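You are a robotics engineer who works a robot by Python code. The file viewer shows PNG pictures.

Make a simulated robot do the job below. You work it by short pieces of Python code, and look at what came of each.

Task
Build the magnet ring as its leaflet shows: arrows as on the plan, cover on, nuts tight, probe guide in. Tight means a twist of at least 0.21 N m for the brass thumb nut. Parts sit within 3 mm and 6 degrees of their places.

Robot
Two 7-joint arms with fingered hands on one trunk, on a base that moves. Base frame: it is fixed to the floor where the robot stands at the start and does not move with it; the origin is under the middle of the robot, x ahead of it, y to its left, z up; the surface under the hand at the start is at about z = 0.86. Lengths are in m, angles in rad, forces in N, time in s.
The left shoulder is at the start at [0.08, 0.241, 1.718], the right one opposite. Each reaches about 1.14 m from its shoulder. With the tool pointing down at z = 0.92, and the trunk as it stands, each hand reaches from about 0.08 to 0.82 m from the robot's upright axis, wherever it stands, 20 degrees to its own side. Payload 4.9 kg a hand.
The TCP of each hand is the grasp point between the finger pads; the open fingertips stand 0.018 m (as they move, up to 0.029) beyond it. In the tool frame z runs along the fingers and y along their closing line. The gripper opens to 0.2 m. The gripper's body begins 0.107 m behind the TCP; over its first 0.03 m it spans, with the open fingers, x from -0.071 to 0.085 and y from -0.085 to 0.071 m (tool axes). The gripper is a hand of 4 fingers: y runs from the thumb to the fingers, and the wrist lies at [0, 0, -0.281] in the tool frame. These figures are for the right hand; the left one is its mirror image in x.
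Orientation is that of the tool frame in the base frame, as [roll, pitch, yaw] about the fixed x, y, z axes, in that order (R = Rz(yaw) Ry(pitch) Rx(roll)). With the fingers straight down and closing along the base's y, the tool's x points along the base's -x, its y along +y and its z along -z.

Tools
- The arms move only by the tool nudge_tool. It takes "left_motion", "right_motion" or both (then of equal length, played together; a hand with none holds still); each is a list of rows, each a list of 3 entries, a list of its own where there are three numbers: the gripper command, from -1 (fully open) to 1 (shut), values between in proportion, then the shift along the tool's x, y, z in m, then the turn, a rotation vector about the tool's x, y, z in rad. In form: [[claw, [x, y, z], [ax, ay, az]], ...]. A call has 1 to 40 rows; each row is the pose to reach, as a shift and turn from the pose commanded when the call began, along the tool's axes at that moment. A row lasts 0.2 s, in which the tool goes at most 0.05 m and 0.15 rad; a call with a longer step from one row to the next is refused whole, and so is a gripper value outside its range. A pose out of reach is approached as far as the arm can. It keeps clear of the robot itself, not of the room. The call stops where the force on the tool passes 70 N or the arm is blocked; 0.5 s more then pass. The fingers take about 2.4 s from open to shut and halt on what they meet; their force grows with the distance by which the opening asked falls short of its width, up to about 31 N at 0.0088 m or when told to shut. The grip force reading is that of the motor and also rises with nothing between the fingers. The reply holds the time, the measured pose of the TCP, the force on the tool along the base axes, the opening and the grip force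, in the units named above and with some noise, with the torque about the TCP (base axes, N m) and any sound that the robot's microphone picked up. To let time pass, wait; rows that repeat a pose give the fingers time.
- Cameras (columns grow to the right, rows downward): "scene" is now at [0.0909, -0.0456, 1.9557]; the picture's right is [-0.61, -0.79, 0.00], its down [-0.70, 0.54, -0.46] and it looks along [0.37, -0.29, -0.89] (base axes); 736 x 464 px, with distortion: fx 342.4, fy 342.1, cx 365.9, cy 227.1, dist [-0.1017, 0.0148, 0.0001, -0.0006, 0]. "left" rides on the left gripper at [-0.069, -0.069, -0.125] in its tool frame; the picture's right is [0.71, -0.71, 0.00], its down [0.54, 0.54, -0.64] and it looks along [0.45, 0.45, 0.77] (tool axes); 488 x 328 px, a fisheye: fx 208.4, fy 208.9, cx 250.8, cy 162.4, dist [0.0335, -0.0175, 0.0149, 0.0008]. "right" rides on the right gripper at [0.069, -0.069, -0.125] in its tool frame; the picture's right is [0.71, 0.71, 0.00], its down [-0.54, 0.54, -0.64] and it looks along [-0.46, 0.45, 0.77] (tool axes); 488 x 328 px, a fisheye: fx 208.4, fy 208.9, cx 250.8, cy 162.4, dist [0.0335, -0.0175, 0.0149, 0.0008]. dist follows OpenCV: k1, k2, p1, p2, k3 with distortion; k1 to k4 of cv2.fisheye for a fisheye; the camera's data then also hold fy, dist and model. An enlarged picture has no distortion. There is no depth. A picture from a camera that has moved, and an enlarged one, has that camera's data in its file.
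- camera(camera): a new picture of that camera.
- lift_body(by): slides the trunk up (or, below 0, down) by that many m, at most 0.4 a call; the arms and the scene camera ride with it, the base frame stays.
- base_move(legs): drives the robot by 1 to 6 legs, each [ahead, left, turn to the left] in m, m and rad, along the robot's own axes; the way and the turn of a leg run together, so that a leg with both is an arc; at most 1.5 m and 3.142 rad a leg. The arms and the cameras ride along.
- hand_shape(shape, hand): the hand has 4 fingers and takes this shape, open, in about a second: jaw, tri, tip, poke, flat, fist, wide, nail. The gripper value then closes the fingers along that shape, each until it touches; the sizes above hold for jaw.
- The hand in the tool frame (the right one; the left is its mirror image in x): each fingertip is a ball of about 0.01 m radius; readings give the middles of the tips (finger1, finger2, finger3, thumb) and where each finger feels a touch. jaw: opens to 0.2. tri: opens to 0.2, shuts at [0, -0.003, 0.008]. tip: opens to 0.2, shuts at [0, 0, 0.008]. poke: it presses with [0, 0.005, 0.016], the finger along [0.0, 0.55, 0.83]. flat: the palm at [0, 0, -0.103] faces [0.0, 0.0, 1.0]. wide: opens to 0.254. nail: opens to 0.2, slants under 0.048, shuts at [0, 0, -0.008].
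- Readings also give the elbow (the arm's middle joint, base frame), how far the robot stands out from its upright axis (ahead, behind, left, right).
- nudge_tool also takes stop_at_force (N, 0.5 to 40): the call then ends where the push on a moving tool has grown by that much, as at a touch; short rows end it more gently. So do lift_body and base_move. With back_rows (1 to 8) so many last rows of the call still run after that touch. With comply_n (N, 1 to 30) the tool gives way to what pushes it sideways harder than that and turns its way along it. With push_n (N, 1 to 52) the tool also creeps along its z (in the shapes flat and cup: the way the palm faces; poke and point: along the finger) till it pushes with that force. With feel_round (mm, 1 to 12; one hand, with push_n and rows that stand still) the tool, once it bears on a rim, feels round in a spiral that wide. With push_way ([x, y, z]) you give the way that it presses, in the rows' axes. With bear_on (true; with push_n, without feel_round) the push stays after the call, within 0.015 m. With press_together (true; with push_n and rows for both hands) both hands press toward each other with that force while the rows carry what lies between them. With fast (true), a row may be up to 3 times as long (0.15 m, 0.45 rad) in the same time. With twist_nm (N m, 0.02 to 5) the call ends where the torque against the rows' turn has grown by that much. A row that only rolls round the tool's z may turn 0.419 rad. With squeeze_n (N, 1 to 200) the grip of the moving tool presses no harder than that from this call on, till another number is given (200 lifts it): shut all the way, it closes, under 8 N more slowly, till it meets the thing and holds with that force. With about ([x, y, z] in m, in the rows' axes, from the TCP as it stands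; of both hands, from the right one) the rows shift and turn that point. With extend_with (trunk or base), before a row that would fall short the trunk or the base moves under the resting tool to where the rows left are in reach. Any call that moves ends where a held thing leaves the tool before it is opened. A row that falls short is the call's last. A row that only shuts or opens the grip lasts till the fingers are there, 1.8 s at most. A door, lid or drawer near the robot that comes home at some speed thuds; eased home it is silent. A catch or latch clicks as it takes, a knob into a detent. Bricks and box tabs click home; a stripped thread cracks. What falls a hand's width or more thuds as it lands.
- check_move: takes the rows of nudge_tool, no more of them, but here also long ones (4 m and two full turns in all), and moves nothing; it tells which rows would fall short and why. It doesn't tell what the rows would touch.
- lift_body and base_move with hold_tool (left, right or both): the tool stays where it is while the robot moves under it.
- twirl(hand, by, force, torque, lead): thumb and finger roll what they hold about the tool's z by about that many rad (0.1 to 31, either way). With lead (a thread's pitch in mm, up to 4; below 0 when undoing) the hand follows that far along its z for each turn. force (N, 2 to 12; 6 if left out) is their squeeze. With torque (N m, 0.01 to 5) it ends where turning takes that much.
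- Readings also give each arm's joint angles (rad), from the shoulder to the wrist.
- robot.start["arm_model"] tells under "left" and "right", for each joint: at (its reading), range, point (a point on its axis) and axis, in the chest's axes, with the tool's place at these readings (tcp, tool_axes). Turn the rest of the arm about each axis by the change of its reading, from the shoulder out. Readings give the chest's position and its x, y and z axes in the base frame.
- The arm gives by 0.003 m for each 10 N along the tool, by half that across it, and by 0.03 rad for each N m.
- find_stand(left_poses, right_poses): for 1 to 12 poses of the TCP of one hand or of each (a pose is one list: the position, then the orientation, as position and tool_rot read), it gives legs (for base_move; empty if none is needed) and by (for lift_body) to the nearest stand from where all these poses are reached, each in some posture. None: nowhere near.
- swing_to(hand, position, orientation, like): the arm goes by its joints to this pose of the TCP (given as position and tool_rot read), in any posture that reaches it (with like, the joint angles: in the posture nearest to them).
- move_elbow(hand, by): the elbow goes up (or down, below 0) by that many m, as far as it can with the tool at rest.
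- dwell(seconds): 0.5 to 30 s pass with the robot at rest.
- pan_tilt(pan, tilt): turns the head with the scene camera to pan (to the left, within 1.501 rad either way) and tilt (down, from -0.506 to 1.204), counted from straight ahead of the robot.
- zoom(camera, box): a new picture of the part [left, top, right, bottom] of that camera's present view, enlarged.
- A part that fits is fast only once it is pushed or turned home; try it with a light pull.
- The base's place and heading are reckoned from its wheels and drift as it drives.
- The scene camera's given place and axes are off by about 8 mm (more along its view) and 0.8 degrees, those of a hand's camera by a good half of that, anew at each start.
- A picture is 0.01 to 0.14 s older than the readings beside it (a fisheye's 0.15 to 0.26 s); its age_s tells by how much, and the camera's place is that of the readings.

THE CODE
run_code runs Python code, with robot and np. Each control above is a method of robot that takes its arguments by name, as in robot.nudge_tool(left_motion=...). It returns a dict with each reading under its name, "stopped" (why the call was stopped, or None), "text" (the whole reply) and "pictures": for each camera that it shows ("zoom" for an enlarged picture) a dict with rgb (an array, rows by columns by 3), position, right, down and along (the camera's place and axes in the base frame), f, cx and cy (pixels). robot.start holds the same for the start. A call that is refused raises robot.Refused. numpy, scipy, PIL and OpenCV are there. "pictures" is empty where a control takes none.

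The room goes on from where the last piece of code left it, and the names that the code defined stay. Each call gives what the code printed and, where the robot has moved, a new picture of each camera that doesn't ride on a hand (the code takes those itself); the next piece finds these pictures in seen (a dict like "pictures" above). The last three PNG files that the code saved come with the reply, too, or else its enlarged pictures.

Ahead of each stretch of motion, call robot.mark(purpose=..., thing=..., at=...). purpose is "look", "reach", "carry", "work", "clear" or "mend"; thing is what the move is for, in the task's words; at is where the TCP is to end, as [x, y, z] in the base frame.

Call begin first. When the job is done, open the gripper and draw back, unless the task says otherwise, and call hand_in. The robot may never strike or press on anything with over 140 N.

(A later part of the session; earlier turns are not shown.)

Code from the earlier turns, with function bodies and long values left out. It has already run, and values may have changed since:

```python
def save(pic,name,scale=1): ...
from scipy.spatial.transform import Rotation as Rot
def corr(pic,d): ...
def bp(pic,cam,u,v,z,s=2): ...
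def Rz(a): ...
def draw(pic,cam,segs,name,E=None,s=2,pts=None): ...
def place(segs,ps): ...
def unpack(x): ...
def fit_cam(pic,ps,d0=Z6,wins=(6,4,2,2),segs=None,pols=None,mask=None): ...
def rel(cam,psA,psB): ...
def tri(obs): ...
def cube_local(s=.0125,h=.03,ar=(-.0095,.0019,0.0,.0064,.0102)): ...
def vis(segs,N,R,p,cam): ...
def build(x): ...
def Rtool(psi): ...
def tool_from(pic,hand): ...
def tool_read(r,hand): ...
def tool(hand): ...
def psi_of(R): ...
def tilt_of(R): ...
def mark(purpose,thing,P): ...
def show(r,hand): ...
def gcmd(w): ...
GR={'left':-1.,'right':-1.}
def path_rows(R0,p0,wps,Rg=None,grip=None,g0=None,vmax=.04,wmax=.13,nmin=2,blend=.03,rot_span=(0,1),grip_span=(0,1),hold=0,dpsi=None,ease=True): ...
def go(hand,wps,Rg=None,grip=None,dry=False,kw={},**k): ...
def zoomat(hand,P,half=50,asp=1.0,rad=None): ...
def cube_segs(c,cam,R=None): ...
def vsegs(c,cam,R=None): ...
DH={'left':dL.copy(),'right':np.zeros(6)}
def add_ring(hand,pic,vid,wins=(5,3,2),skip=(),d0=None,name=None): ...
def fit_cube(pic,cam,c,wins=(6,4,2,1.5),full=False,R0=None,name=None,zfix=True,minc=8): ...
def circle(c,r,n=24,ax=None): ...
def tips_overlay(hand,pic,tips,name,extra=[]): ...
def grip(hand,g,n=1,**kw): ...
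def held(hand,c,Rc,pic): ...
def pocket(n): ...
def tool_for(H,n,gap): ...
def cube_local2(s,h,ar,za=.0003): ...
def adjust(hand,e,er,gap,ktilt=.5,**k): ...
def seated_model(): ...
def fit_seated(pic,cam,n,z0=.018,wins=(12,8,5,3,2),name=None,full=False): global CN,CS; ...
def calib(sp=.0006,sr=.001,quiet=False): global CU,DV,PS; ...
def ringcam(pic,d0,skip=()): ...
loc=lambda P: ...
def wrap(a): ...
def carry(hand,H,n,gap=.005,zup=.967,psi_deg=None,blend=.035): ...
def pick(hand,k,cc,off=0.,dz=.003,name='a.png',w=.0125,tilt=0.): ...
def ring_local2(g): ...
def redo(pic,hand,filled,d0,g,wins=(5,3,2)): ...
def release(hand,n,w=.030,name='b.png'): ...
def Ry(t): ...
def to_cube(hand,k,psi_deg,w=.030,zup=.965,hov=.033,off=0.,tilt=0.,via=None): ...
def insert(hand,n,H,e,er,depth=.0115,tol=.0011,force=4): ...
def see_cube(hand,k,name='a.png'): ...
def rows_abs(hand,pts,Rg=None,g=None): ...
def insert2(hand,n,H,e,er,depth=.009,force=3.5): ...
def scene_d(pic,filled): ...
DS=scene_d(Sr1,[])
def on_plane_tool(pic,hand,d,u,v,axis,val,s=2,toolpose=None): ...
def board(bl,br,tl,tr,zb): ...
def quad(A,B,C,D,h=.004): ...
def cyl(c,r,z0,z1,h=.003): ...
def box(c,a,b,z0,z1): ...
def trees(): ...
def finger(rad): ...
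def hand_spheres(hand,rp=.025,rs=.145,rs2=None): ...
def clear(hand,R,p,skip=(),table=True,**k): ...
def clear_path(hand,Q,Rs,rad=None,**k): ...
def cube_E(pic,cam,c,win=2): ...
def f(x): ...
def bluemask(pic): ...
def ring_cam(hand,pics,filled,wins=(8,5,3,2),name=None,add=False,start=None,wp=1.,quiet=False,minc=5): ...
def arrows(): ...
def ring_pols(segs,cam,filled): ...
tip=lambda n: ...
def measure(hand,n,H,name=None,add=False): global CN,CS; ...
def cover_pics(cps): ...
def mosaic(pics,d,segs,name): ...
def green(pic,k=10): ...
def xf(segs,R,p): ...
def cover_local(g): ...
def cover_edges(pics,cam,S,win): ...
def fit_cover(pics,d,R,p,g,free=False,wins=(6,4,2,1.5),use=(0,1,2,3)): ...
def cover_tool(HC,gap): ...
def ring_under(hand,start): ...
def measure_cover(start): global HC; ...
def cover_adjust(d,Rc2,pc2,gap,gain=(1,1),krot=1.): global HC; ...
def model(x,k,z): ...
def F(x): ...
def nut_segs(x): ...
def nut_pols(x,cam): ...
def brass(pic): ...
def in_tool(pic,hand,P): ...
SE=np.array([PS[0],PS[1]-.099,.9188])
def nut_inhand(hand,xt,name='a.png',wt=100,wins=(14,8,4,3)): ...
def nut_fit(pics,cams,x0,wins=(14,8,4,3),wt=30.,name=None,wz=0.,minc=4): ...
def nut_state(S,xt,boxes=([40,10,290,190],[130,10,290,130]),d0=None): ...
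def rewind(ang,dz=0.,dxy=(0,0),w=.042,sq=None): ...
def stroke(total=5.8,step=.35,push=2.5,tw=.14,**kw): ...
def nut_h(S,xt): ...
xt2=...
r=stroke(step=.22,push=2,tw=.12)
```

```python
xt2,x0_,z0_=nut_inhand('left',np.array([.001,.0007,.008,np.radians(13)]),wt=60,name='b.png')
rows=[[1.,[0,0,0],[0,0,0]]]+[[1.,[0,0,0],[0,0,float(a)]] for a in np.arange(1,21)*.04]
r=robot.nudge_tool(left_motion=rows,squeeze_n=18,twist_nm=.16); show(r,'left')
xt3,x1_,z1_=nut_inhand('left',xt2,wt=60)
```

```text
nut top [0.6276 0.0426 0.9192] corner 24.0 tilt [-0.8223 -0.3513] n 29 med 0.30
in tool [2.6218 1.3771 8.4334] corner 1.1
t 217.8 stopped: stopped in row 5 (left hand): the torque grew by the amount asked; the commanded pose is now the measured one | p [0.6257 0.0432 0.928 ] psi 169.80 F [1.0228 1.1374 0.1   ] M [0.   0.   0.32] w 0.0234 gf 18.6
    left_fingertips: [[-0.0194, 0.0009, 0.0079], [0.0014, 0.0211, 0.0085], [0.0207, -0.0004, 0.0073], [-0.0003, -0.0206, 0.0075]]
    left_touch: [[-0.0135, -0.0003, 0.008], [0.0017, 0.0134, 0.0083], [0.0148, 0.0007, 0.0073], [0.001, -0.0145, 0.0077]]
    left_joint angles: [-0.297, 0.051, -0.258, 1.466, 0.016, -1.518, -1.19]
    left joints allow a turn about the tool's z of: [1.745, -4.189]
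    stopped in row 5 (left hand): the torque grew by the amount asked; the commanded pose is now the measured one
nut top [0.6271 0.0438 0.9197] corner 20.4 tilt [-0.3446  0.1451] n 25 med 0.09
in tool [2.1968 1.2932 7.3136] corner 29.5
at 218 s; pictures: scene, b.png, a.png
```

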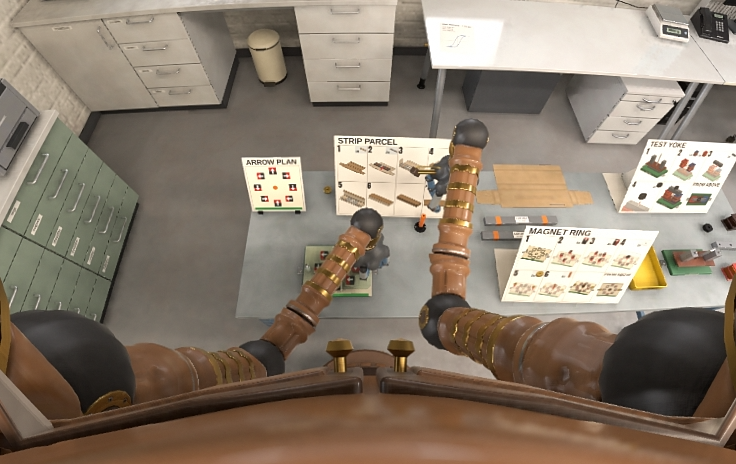

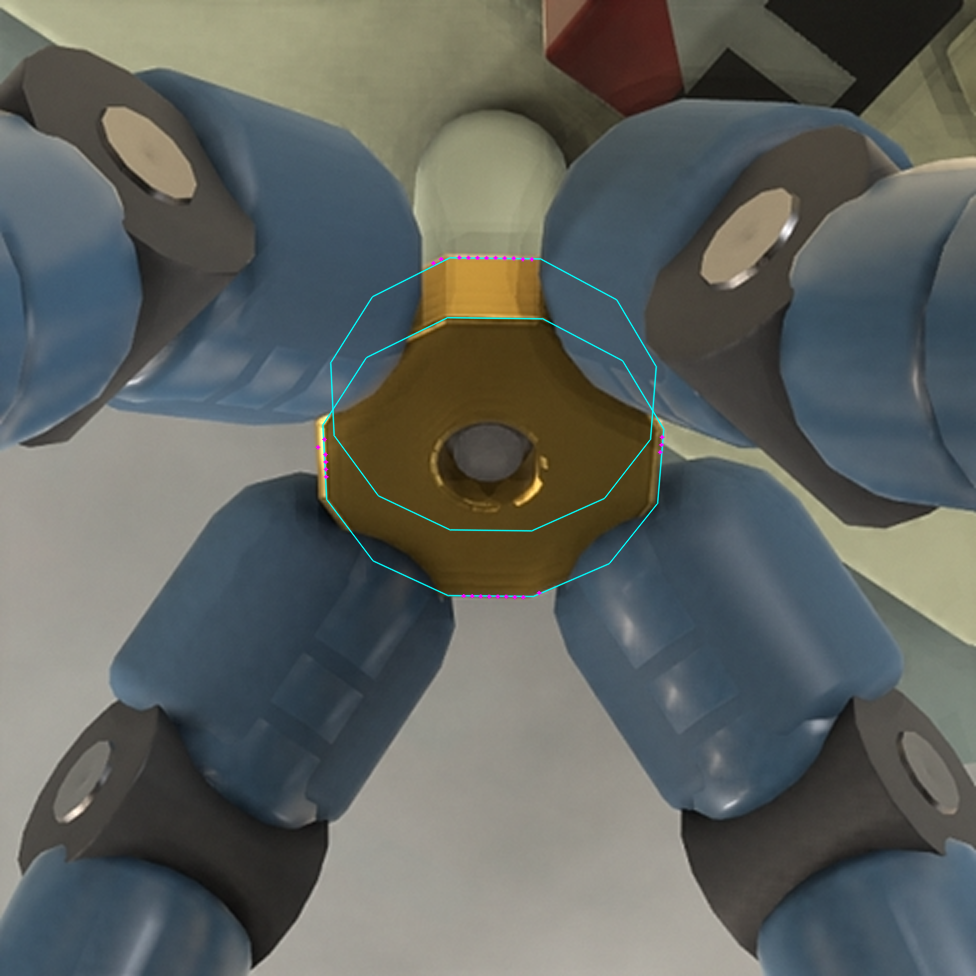

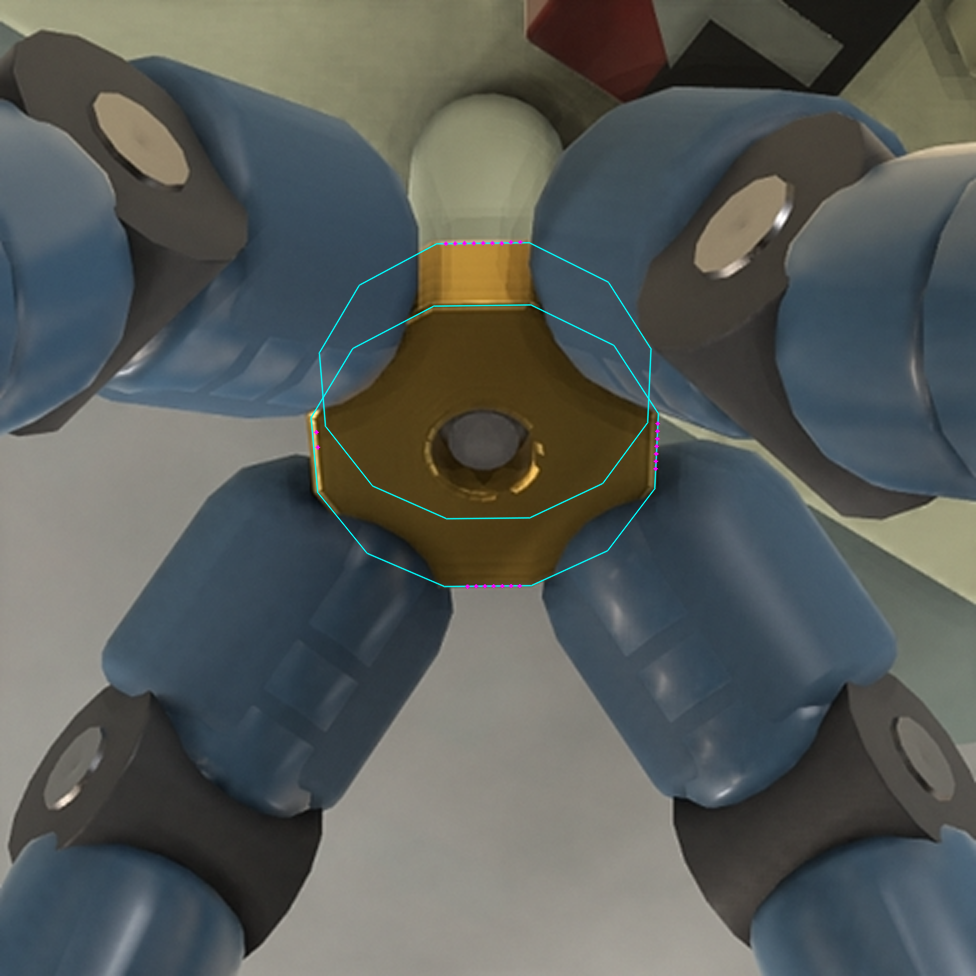

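```python
zB=robot.zoom(camera='scene',box=[308,176,348,202])['pictures']['zoom']; save(zB,'a.png',2)
cs=corr(zB,DS)
NB0=np.array([.9484,.190,.8728])
TIPL=np.array([-.145,0,-.012])
def outrig(P,psi,t):
    "pose with the -x side finger's ball centre at P; psi: its heading, t: lean"
    R=Rz(np.radians(psi))@Ry(np.radians(t))@Rtool(0.); return R,np.array(P)-R@TIPL
print(Rtool(0.),Ry(.1))
R0,p0=tool('left')
for psi in (0,-10,-20,-30,-40):
    R,p=outrig(NB0+[0,0,.009],psi,10)
    print(psi,p,{k:(round(v[0]*1e3),v[1]) for k,v in clear('left',R,p,rp=.025,rs=.145).items() if v[0]<.05})
for psi in (-10,-20,-30):
    R,p=outrig(NB0+[0,0,.009],psi,10)
    rows=[[.7,[0,0,-.08],[0,0,-1.5]],[.7,list(R0.T@(p+[0,0,.06]-p0)),list(Rot.from_matrix(R0.T@R).as_rotvec())],[.7,list(R0.T@(p-p0)),list(Rot.from_matrix(R0.T@R).as_rotvec())]]
    print(psi,robot.check_move(left_motion=rows)['text'])
for u in (.85,.84,.83,.82,.80):
    print(u,[{k:(round(v[0]*1e3),v[1]) for k,v in clear('left',Rtool(np.radians(ps)),np.array([u,.208,.878]),rp=.032,rs=.032).items() if v[0]<.04 and k!='table'} for ps in (-75,-90,-105)])
```

```text
[[-1.  0.  0.]
 [ 0.  1.  0.]
 [ 0.  0. -1.]] [[ 0.995   0.      0.0998]
 [ 0.      1.      0.    ]
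 [-0.0998  0.      0.995 ]]
0 [0.8035 0.19   0.8952] {'strip': (10, 'cam'), 'ring': (19, 's+'), 'cover': (14, 's+'), 'table': (11, 's-')}
-10 [0.8057 0.2152 0.8952] {'strip': (21, 'cam'), 'plan': (46, 'body'), 'ring': (29, 's+'), 'cover': (14, 's+'), 'table': (11, 's-')}
-20 [0.8123 0.2396 0.8952] {'strip': (30, 'cam'), 'plan': (28, 'f2'), 'cover': (30, 's+'), 'table': (11, 's-')}
-30 [0.8229 0.2624 0.8952] {'strip': (38, 'cam'), 'plan': (8, 'f2'), 'table': (11, 's-')}
-40 [0.8374 0.2831 0.8952] {'strip': (44, 'cam'), 'plan': (0, 'f2'), 'table': (11, 's-')}
-10 left hand would fall short: row 2, 3 (row 2: joint 7 at its end (1 is at the shoulder); short by 0.057 m and 1.047 rad; another posture of the arm reaches the last pose; with extend_with the robot looks for a place from which the rows are in reach)
left fingertips at the last pose, as now bent (base frame): [[0.787, -0.326, 0.884], [0.787, -0.296, 0.888], [0.758, -0.297, 0.892], [0.758, -0.325, 0.887]]
-20 every row is in reach
left fingertips at the last pose, as now bent (base frame): [[0.805, -0.312, 0.884], [0.81, -0.283, 0.888], [0.781, -0.279, 0.892], [0.776, -0.307, 0.887]]
-30 every row is in reach
left fingertips at the last pose, as now bent (base frame): [[0.824, -0.302, 0.884], [0.834, -0.274, 0.888], [0.807, -0.266, 0.892], [0.797, -0.292, 0.887]]
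0.85 [{'strip': (-5, 's-'), 'plan': (20, 's+')}, {'strip': (4, 's-'), 'plan': (13, 's+')}, {'strip': (10, 's-'), 'plan': (6, 's+')}]
0.84 [{'strip': (3, 's-'), 'plan': (26, 'f2')}, {'strip': (9, 's-'), 'plan': (20, 's+')}, {'strip': (16, 's-'), 'plan': (14, 's+')}]
0.83 [{'strip': (10, 's-'), 'plan': (26, 'f2')}, {'strip': (16, 's-'), 'plan': (27, 's+')}, {'strip': (21, 's-'), 'plan': (20, 's+')}]
0.82 [{'strip': (16, 's-'), 'plan': (27, 'f2')}, {'strip': (22, 's-'), 'plan': (35, 's+')}, {'strip': (25, 'f2'), 'plan': (28, 's+')}]
0.8 [{'strip': (31, 's-'), 'plan': (34, 'f2'), 'ring': (37, 'th'), 'cover': (25, 'th')}, {'strip': (37, 's-'), 'ring': (36, 'th'), 'cover': (23, 'th')}, {'strip': (28, 'f2'), 'ring': (37, 'th'), 'cover': (25, 'th')}]
at 218 s; pictures: scene, a.png
```

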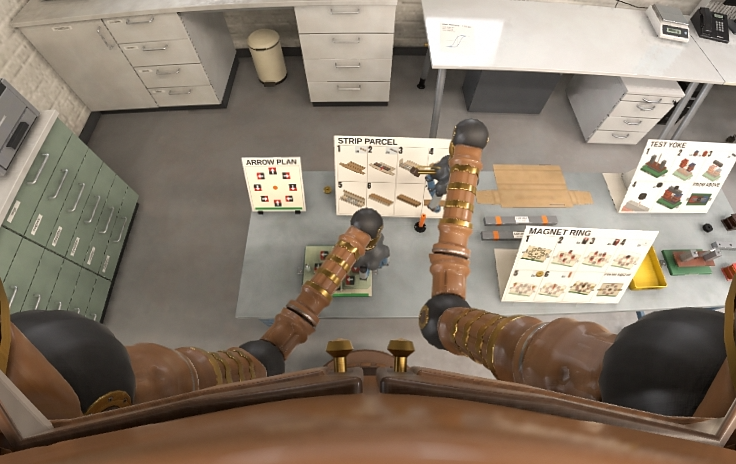

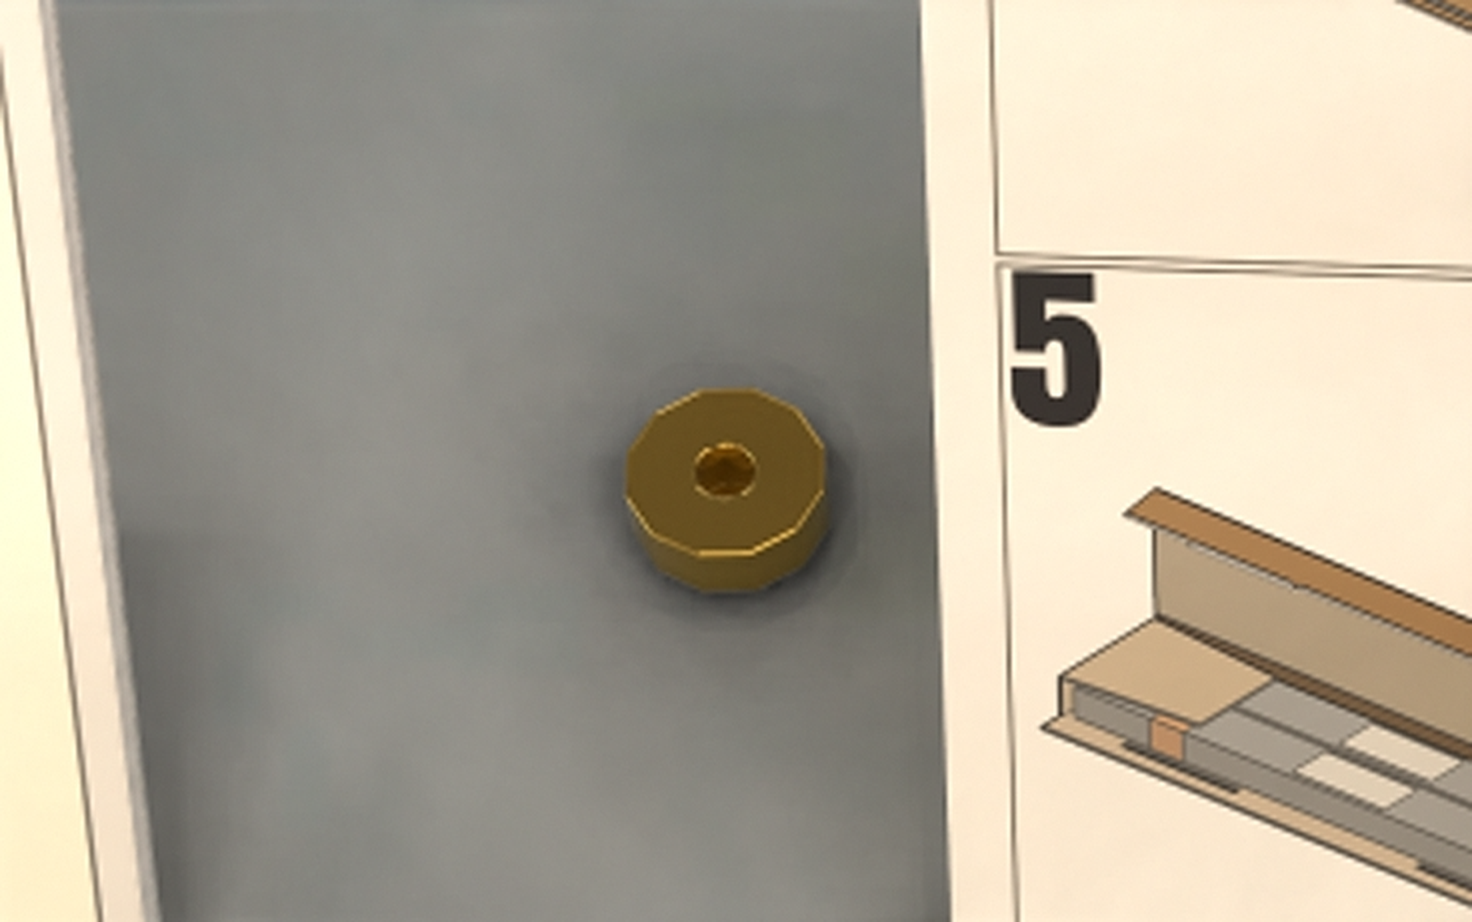

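```python
NB0=bp(zB,cs,725,470,.8728); print(NB0)
xB=nut_fit([zB],[cs],[*NB0,np.radians(15),0,0],wt=300,wz=1e5,name='a.png',wins=(8,4,3))
NB1=np.array([.815,.213,.8728])
Q=[];Rs=[]
for k in np.linspace(0,1,15):
    R,p=outrig(NB0+(NB1-NB0)*k+[0,0,.009],-20-27*k,10); Q.append(p);Rs.append(R)
clear_path('left',Q,Rs,rp=.025,rs=.145); print(Q[0],Q[-1])
# retreat from nut A, then approach
R0,p0=tool('left'); print(p0,np.degrees(psi_of(R0)))
Pm=np.array([.665,.13,1.02]); Rm=Rtool(np.radians(-110))
rows,Q,Rs=path_rows(R0,p0,[[p0[0],p0[1],.985],Pm],Rm,gcmd(.05),gcmd(.05),rot_span=(.25,1),dpsi=np.radians(80.2),wmax=.14); print(len(rows)); clear_path('left',Q,Rs,rp=.035,rs=.035)
print({k:(round(v[0]*1e3),v[1]) for k,v in clear('left',Rm,Pm,rp=.11,rs=.145).items() if v[0]<.15})
R,p=outrig(NB0+[0,0,.03],-20,10)
rows,Q,Rs=path_rows(Rm,Pm,[[.765,.245,1.0],p],R,gcmd(.03),-1,rot_span=(0,.75),grip_span=(0,.05),vmax=.025,blend=.06); print(len(rows))
clear_path('left',Q,Rs,rad=lambda i:max(.025,.11-max(0,i-1.5)*.2*.1/2.4),rs=.145)
```

```text
[0.948  0.1894 0.8728]
nut top [0.9481 0.1895 0.8728] corner 17.1 tilt [-0.0018  0.0779] n 120 med 0.27
left {'strip': (31, 'cam', 0), 'plan': (28, 'f2', 0), 'ring': (17, 'th', 9), 'cover': (9, 'th', 11), 'table': (11, 's-', 0)}
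[0.8119 0.239  0.8952] [0.7162 0.319  0.8952]
[0.6252 0.0455 0.9271] 169.82747643101268
17
left {'ring': (6, 'th', 0), 'cover': (0, 's+', 0), 'table': (48, 's+', 0)}
{'strip': (128, 'f2'), 'ring': (101, 'th'), 'cover': (89, 'th'), 'table': (143, 'f2')}
21
left {'strip': (7, 's-', 13), 'plan': (39, 'f2', 21), 'cover': (45, 's+', 21), 'table': (32, 's-', 21)}
at 218 s; pictures: a.png
```

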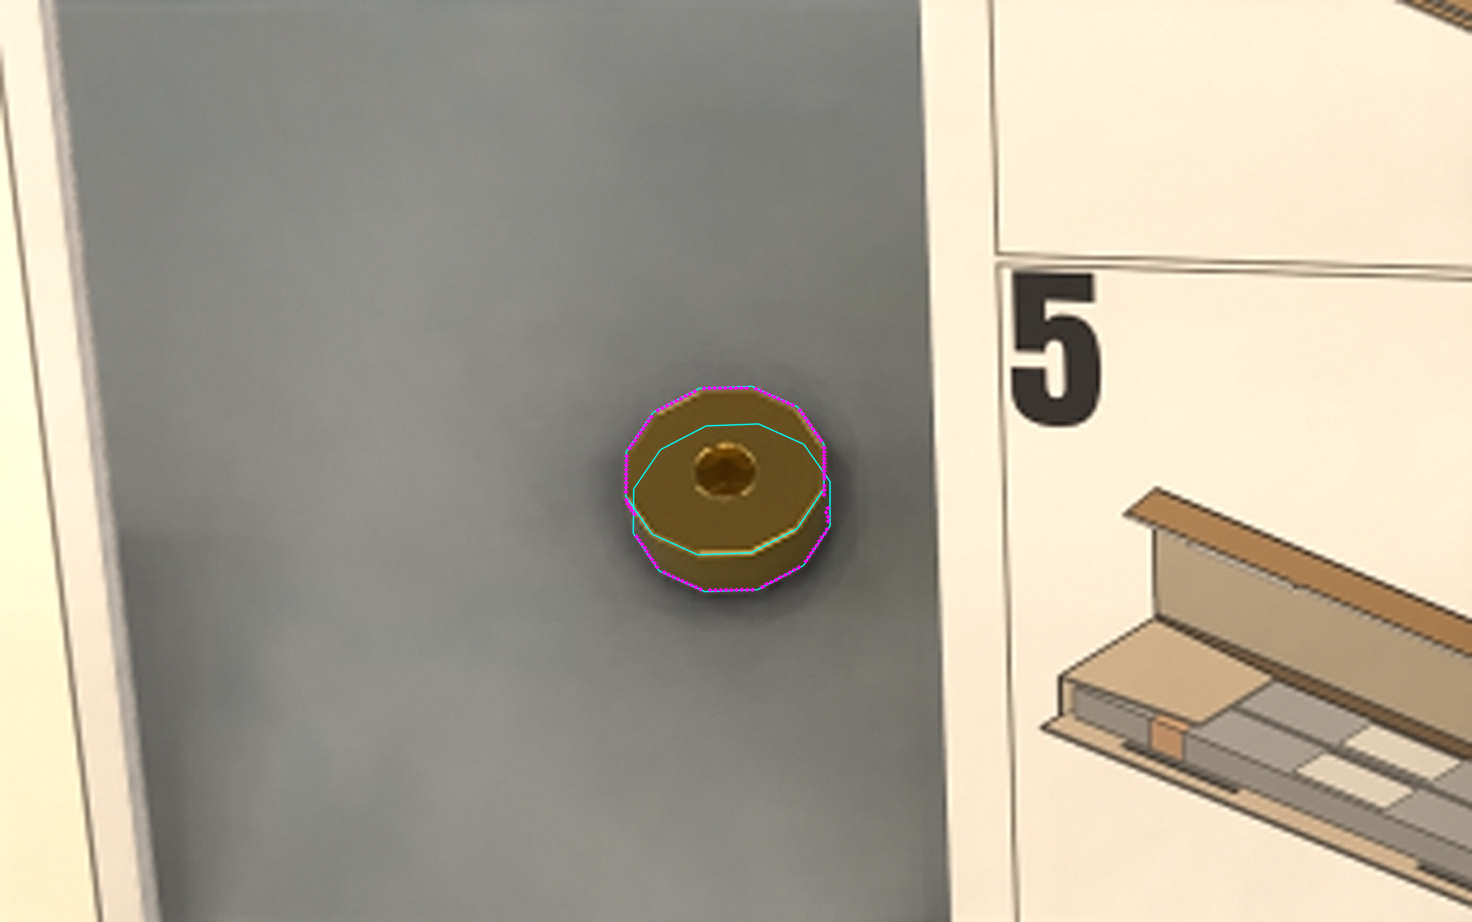

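```python
def drag_path(A,B,n,y0=-20,y1=-50,t=10):
    Q=[];Rs=[]
    for s_ in np.linspace(0,1,n+1):
        k=float(np.interp(s_,[0,.1,.9,1],[0,.055,.945,1])); ky=np.interp(k,[0,.08,.85,1],[0,.03,.95,1])
        R,p=outrig(A+(B-A)*k,y0+(y1-y0)*ky,t); Q.append(p);Rs.append(R)
    return Q,Rs
NB1=np.array([.817,.218,.8728])
Q,Rs=drag_path(NB0+[0,0,.009],NB1+[0,0,.009],20); clear_path('left',Q,Rs,rp=.02,rs=.145)
print([{k:(round(v[0]*1e3),v[1]) for k,v in clear('left',Rtool(np.radians(ps)),np.array([NB1[0],NB1[1],.878]),rp=.032,rs=.032).items() if v[0]<.04 and k!='table'} for ps in (-60,-75,-90,-105)])
Rm,pg=outrig(NB0+[0,0,.028],-20,10); Pm=np.array([.715,.25,.99])
rows,Q,Rs=path_rows(R0,p0,[[p0[0],p0[1],1.0],Pm],Rm,gcmd(.08),gcmd(.046),rot_span=(.12,1),dpsi=np.radians(170.2),wmax=.148,blend=.04); print(len(rows)); clear_path('left',Q[3:],Rs[3:],rp=.04,rs=.04)
print([ (np.round(q,3),round(np.degrees(psi_of(R)))) for q,R in zip(Q[:10],Rs[:10])])
print({k:(round(v[0]*1e3),v[1]) for k,v in clear('left',Rm,Pm,rp=.11,rs=.145).items() if v[0]<.15})
rows,Q,Rs=path_rows(Rm,Pm,[[.79,.242,.965],pg],Rm,gcmd(.02),-1,grip_span=(0,.05),vmax=.014,blend=.06); print(len(rows))
clear_path('left',Q,Rs,rad=lambda i:max(.02,.11-max(0,i-1.5)*.2*.1/2.4),rs=.145)
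```

```text
left {'strip': (31, 'cam', 0), 'plan': (31, 'f2', 0), 'ring': (31, 'th', 11), 'cover': (20, 'th', 14), 'table': (11, 's-', 0)}
[{'strip': (14, 's-'), 'plan': (8, 'f2')}, {'strip': (25, 's-'), 'plan': (18, 'f2')}, {'strip': (30, 's-'), 'plan': (32, 's+'), 'cover': (38, 'th')}, {'strip': (35, 'f2'), 'plan': (26, 's+')}]
29
left {'ring': (13, 'th', 0), 'cover': (8, 's+', 0), 'table': (55, 's+', 0)}
[(array([0.625, 0.045, 0.927]), 170), (array([0.625, 0.045, 0.928]), 170), (array([0.625, 0.045, 0.93 ]), 170), (array([0.625, 0.045, 0.934]), 170), (array([0.625, 0.045, 0.94 ]), 170), (array([0.625, 0.045, 0.947]), 172), (array([0.625, 0.045, 0.956]), 175), (array([0.625, 0.046, 0.966]), 180), (array([0.626, 0.048, 0.978]), -173), (array([0.629, 0.054, 0.989]), -165)]
{'strip': (60, 's-'), 'plan': (78, 's-'), 'ring': (71, 'th'), 'cover': (54, 'th'), 'table': (106, 's-')}
14
left {'strip': (32, 's-', 8), 'plan': (41, 'f2', 14), 'cover': (44, 's+', 14), 'table': (30, 's-', 14)}
at 218 s; pictures: none, as the robot has not moved
```

```python
mark('clear','brass thumb nut',Pm)
R0,p0=tool('left')
rows,Q,Rs=path_rows(R0,p0,[[p0[0],p0[1],1.0],Pm],Rm,gcmd(.046),gcmd(.046),rot_span=(.1,1),dpsi=np.radians(170.2),wmax=.148,blend=.04)
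r=robot.nudge_tool(left_motion=[[gcmd(.046),[0,0,0],[0,0,0]]]+rows,squeeze_n=8); GR['left']=gcmd(.046); show(r,'left')
if not r['stopped']:
    mark('reach','second brass thumb nut',pg)
    r=robot.hand_shape(shape='tip',hand='left'); GR['left']=-1; show(r,'left')
    print(np.round(r['left_fingertips'],4))
    save(robot.camera(camera='left')['pictures']['left'],'l.png',2)
    save(robot.zoom(camera='scene',box=[292,238,384,302])['pictures']['zoom'],'a.png',2)
```

```text
t 225.0 stopped: None | p [0.7167 0.2485 0.9891] psi -20.26 F [ 0.7786 -0.5419 -0.6   ] M [-0.024  -0.0179 -0.01  ] w 0.0467 gf 0.1
    left_fingertips: [[-0.0313, 0.0002, 0.008], [0.0001, 0.0316, 0.0077], [0.0334, 0.0, 0.0079], [0.0005, -0.0321, 0.0076]]
    left_joint angles: [-0.145, 0.194, 0.054, 1.431, -0.051, -1.789, 1.307]
    left joints allow a turn about the tool's z of: [4.363, -1.745]
t 225.9 stopped: None | p [0.7168 0.2485 0.9892] psi -20.32 F [-0.2213 -0.5394 -0.1   ] M [ 0.014 -0.002  0.01 ] w 0.1899 gf 0.0
    left_fingertips: [[-0.1364, 0.0006, -0.0059], [-0.0003, 0.1084, 0.0079], [0.1375, -0.0008, -0.0052], [-0.0002, -0.1101, 0.0084]]
    left_joint angles: [-0.145, 0.194, 0.052, 1.431, -0.051, -1.789, 1.306]
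[[-0.1364  0.0006 -0.0059]
 [-0.0003  0.1084  0.0079]
 [ 0.1375 -0.0008 -0.0052]
 [-0.0002 -0.1101  0.0084]]
at 226 s; pictures: scene, l.png, a.png
```

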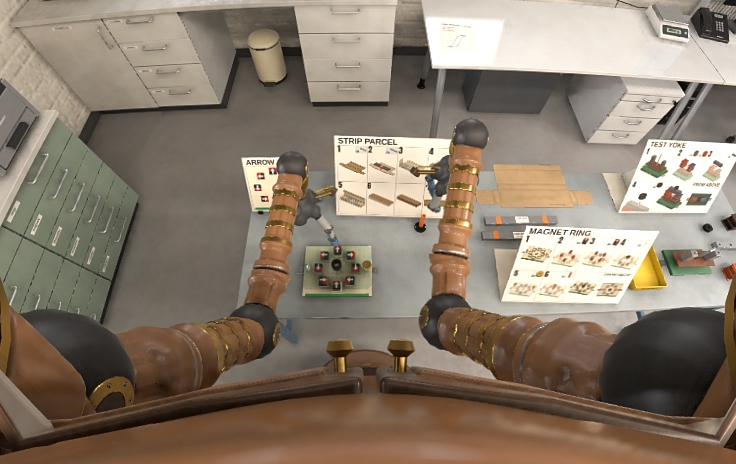

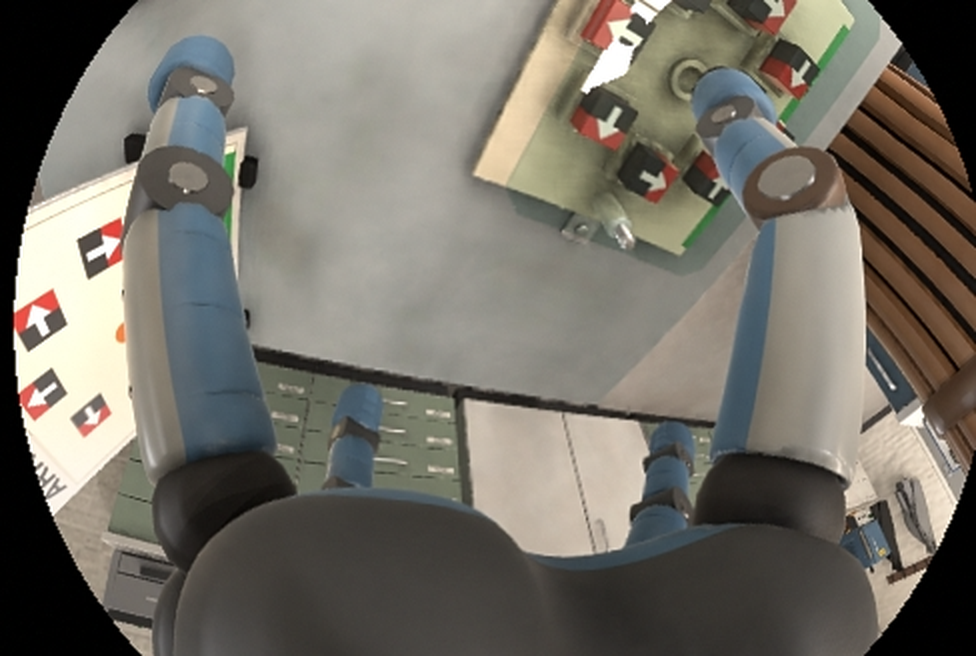

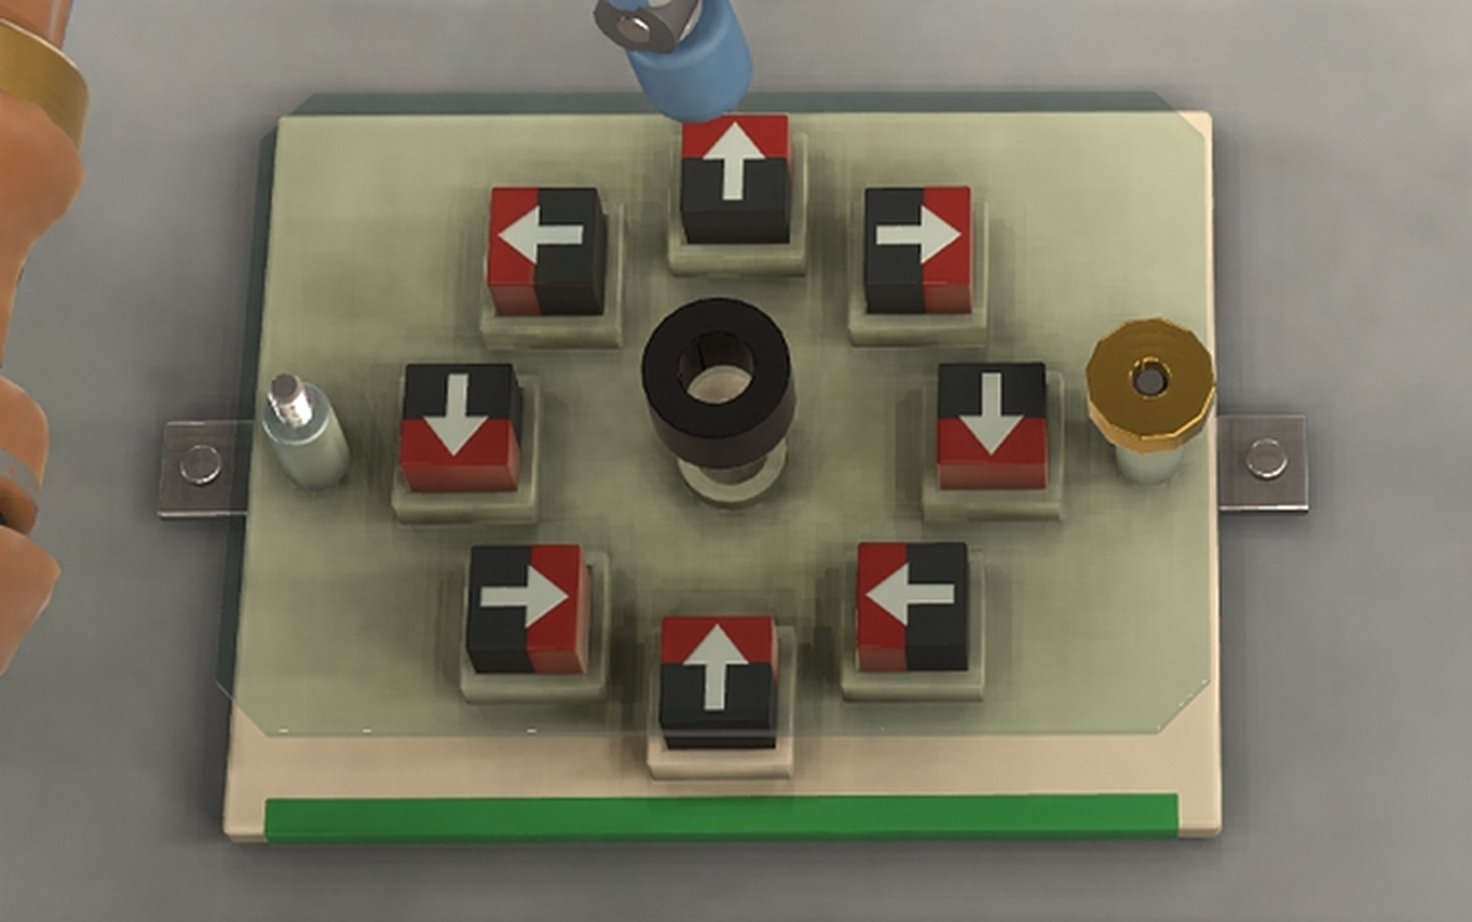

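```python
r=go('left',[[.79,.242,.965],pg],Rm,gcmd(.02),grip_span=(0,.05),vmax=.014,blend=.06,hold=2)
print(np.round(r['left_fingertips'],4))
save(robot.camera(camera='left')['pictures']['left'],'l.png',2)
zB1=zoomat('left',NB0+[0,0,.01],rad=.04); save(zB1,'a.png',2)
save(robot.zoom(camera='scene',box=[272,150,372,230])['pictures']['zoom'],'b.png',2)
```

```text
t 230.2 stopped: None | p [0.8141 0.2396 0.9144] psi -20.20 F [-0.1603 -0.1196 -0.2   ] M [-0.0139  0.052  -0.01  ] w 0.0187 gf 0.0
    left_fingertips: [[-0.1444, 0.0002, -0.011], [0.0005, 0.0183, 0.0077], [0.1455, -0.0003, -0.0125], [0.0002, -0.0201, 0.0082]]
    left_joint angles: [-0.131, 0.501, 0.052, 0.794, -0.077, -1.457, 1.321]
    left joints allow a turn about the tool's z of: [4.538, -1.745]
    cam-tcp [0.8113 0.2383 0.9137] psi -20.31 tilt [ 0.0638  0.162  -0.0003] rows 15
[[-0.1444  0.0002 -0.011 ]
 [ 0.0005  0.0183  0.0077]
 [ 0.1455 -0.0003 -0.0125]
 [ 0.0002 -0.0201  0.0082]]
at 230 s; pictures: scene, l.png, a.png, b.png
```

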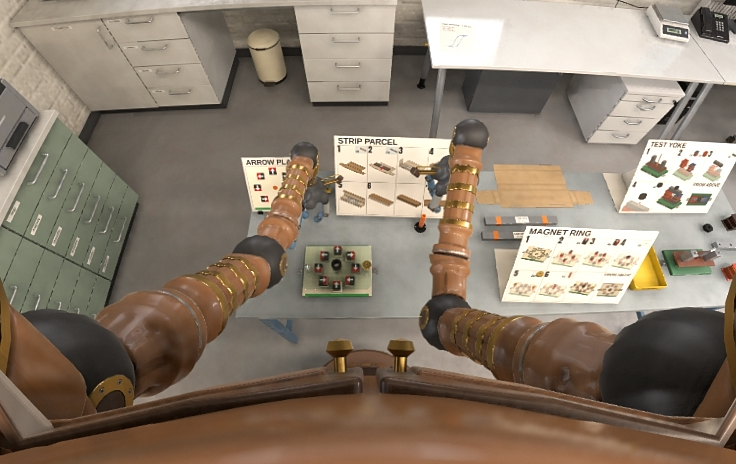

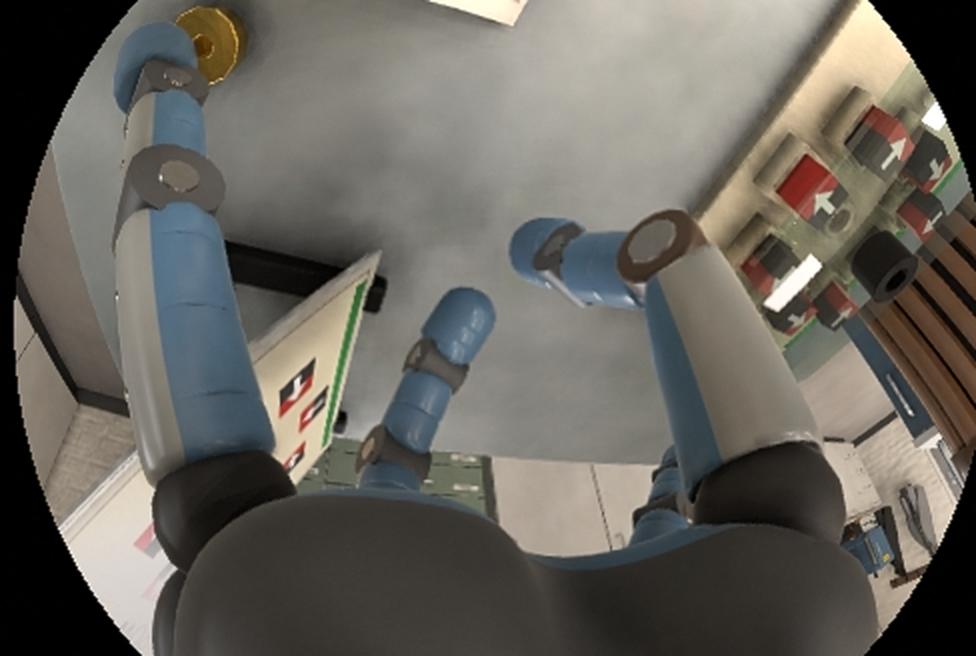

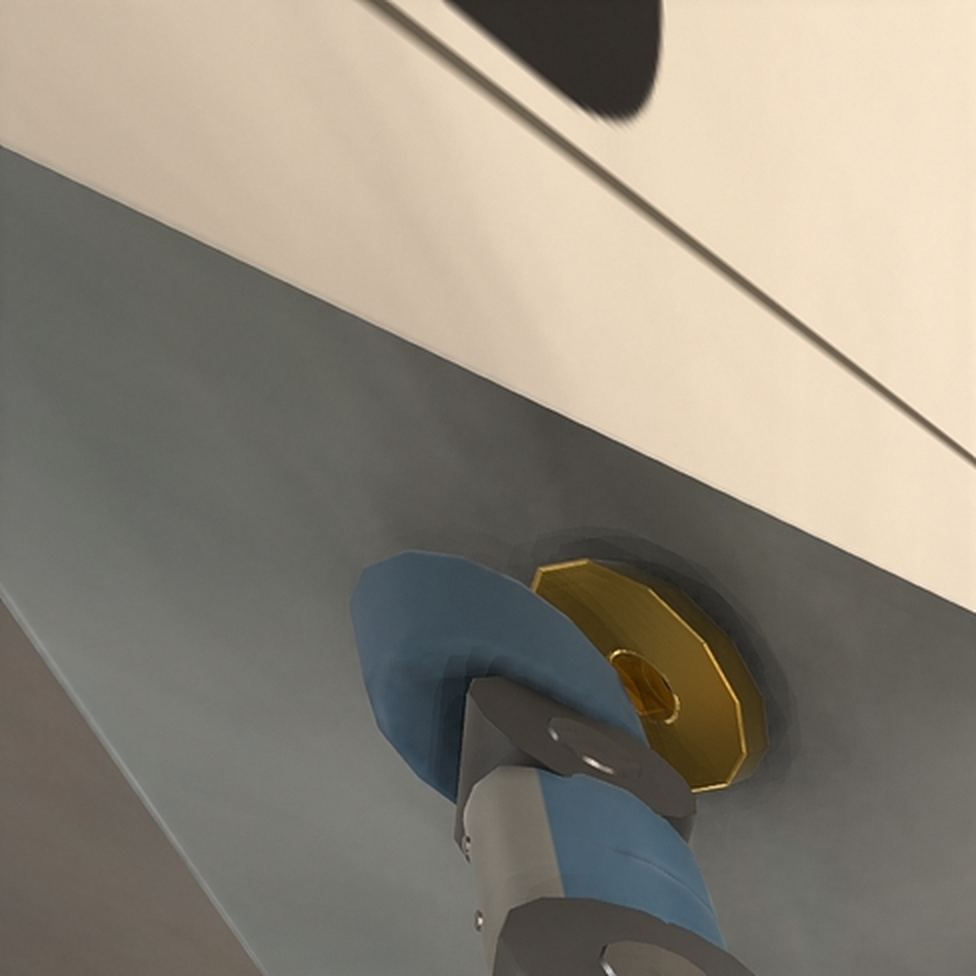

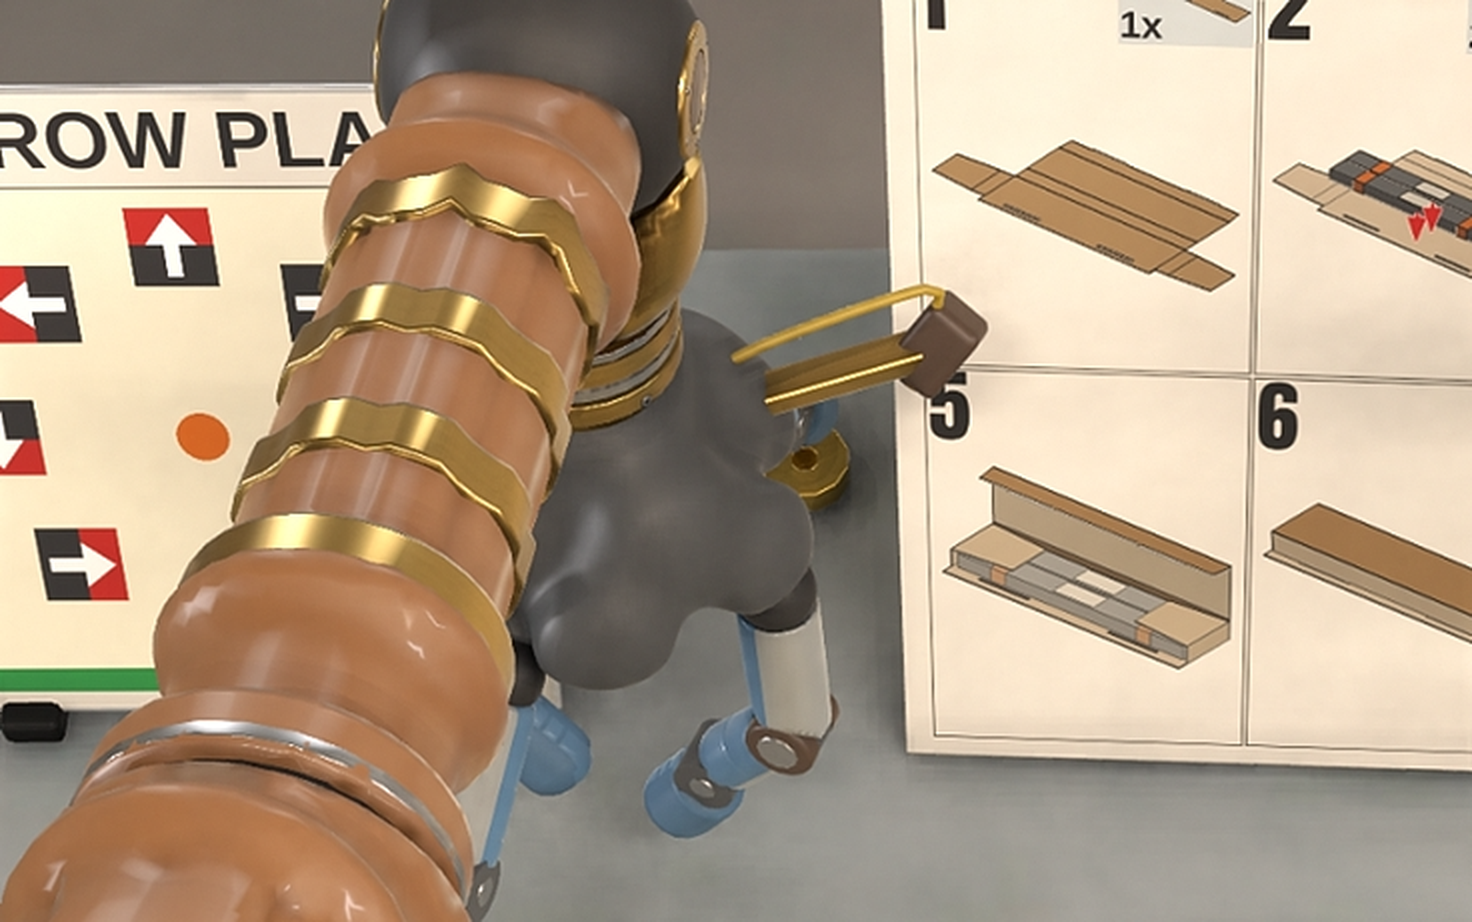

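```python
cam=corr(zB1,DH['left']); R,p=tool_from(zB1,'left')
H=bp(zB1,cam,644,686,.8728); T=p+R@np.array([-.1448,0,-.0117]); print(H,T,(H-T)*1e3)
x=nut_fit([zB1],[cam],[*H,np.radians(17),0,0],wt=300,wz=1e4,wins=(8,4,3))
draw(zB1,cam,nut_segs(x)[0][:24]+circle(T,.01,ax=cam[1]-T)+circle(x[:3],.0043),'a.png')
print((x[:3]-T)*1e3)
```

```text
[0.9455 0.1893 0.8728] [0.9469 0.188  0.9001] [ -1.4007   1.3053 -27.3291]
nut top [0.946  0.1898 0.8728] corner 16.7 tilt [0.0064 0.005 ] n 71 med 0.13
[ -0.955    1.7778 -27.3312]
at 230 s; pictures: a.png
```

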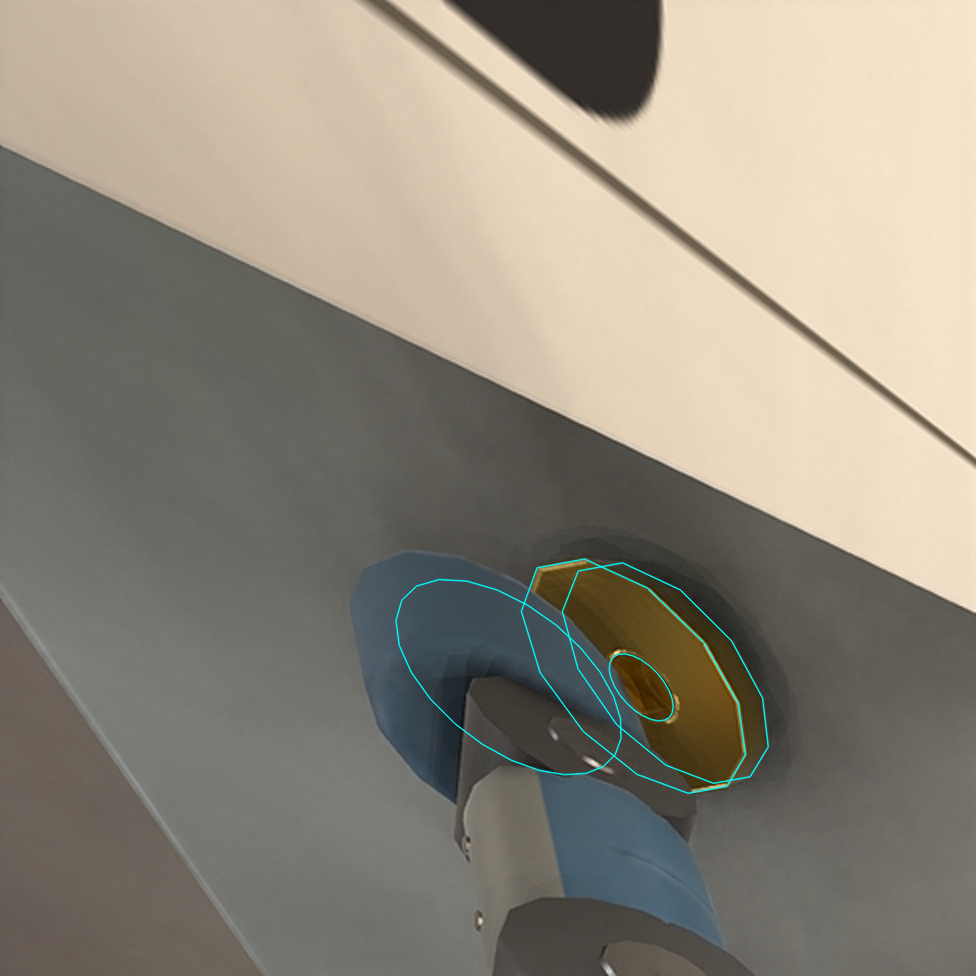

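```python
R0,p0=tool('left'); off=np.array([-.0008,.0017,0]); g=GR['left']
zs=[.004,.008,.012,.0145,.016,.0175,.019,.0205,.022,.0235]
rows=[[g,[float(a) for a in R0.T@(off*min(1,(k+1)/2)-[0,0,z])],[0,0,0]] for k,z in enumerate(zs)]
r=robot.nudge_tool(left_motion=rows,stop_at_force=2); show(r,'left')
def lookB(guess,name='a.png'):
    z=zoomat('left',np.array(guess)+[0,0,.005],rad=.04); cam=corr(z,DH['left']); R,p=tool_from(z,'left'); T=p+R@np.array(r['left_fingertips'][0])
    x=nut_fit([z],[cam],[*guess,xB[3],0,0],wt=300,wz=1e4,wins=(14,8,4,3)); print('tip',T,'nut-tip',(x[:3]-T)*1e3)
    draw(z,cam,nut_segs(x)[0][:12]+circle(T,.01,ax=cam[1]-T),name); return x,T
x,T=lookB(x[:3])
```

```text
t 232.7 stopped: stopped in row 10 (left hand): the force on the tool changed by as much as was asked; the commanded pose now lies on the row's line, as far along as the tool got | p [0.8144 0.2393 0.8966] psi -20.26 F [-0.3588  0.4809  1.2   ] M [-0.0883 -0.1158  0.    ] w 0.019 gf 0.0
    left_fingertips: [[-0.1444, 0.0002, -0.011], [0.0005, 0.0183, 0.0077], [0.1461, 0.0001, -0.0131], [0.0002, -0.0201, 0.0082]]
    left_touch: [[-0.1442, 0.0005, -0.0037], -, -, -]
    left_joint angles: [-0.126, 0.525, 0.054, 0.707, -0.079, -1.386, 1.321]
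    left joints allow a turn about the tool's z of: [4.538, -1.745]
    stopped in row 10 (left hand): the force on the tool changed by as much as was asked; the commanded pose now lies on the row's line, as far along as the tool got
nut top [0.9469 0.1899 0.8728] corner 17.1 tilt [-0.0239 -0.0008] n 63 med 0.10
tip [0.947  0.1896 0.882 ] nut-tip [-0.1491  0.2435 -9.1973]
at 233 s; pictures: scene, a.png
```

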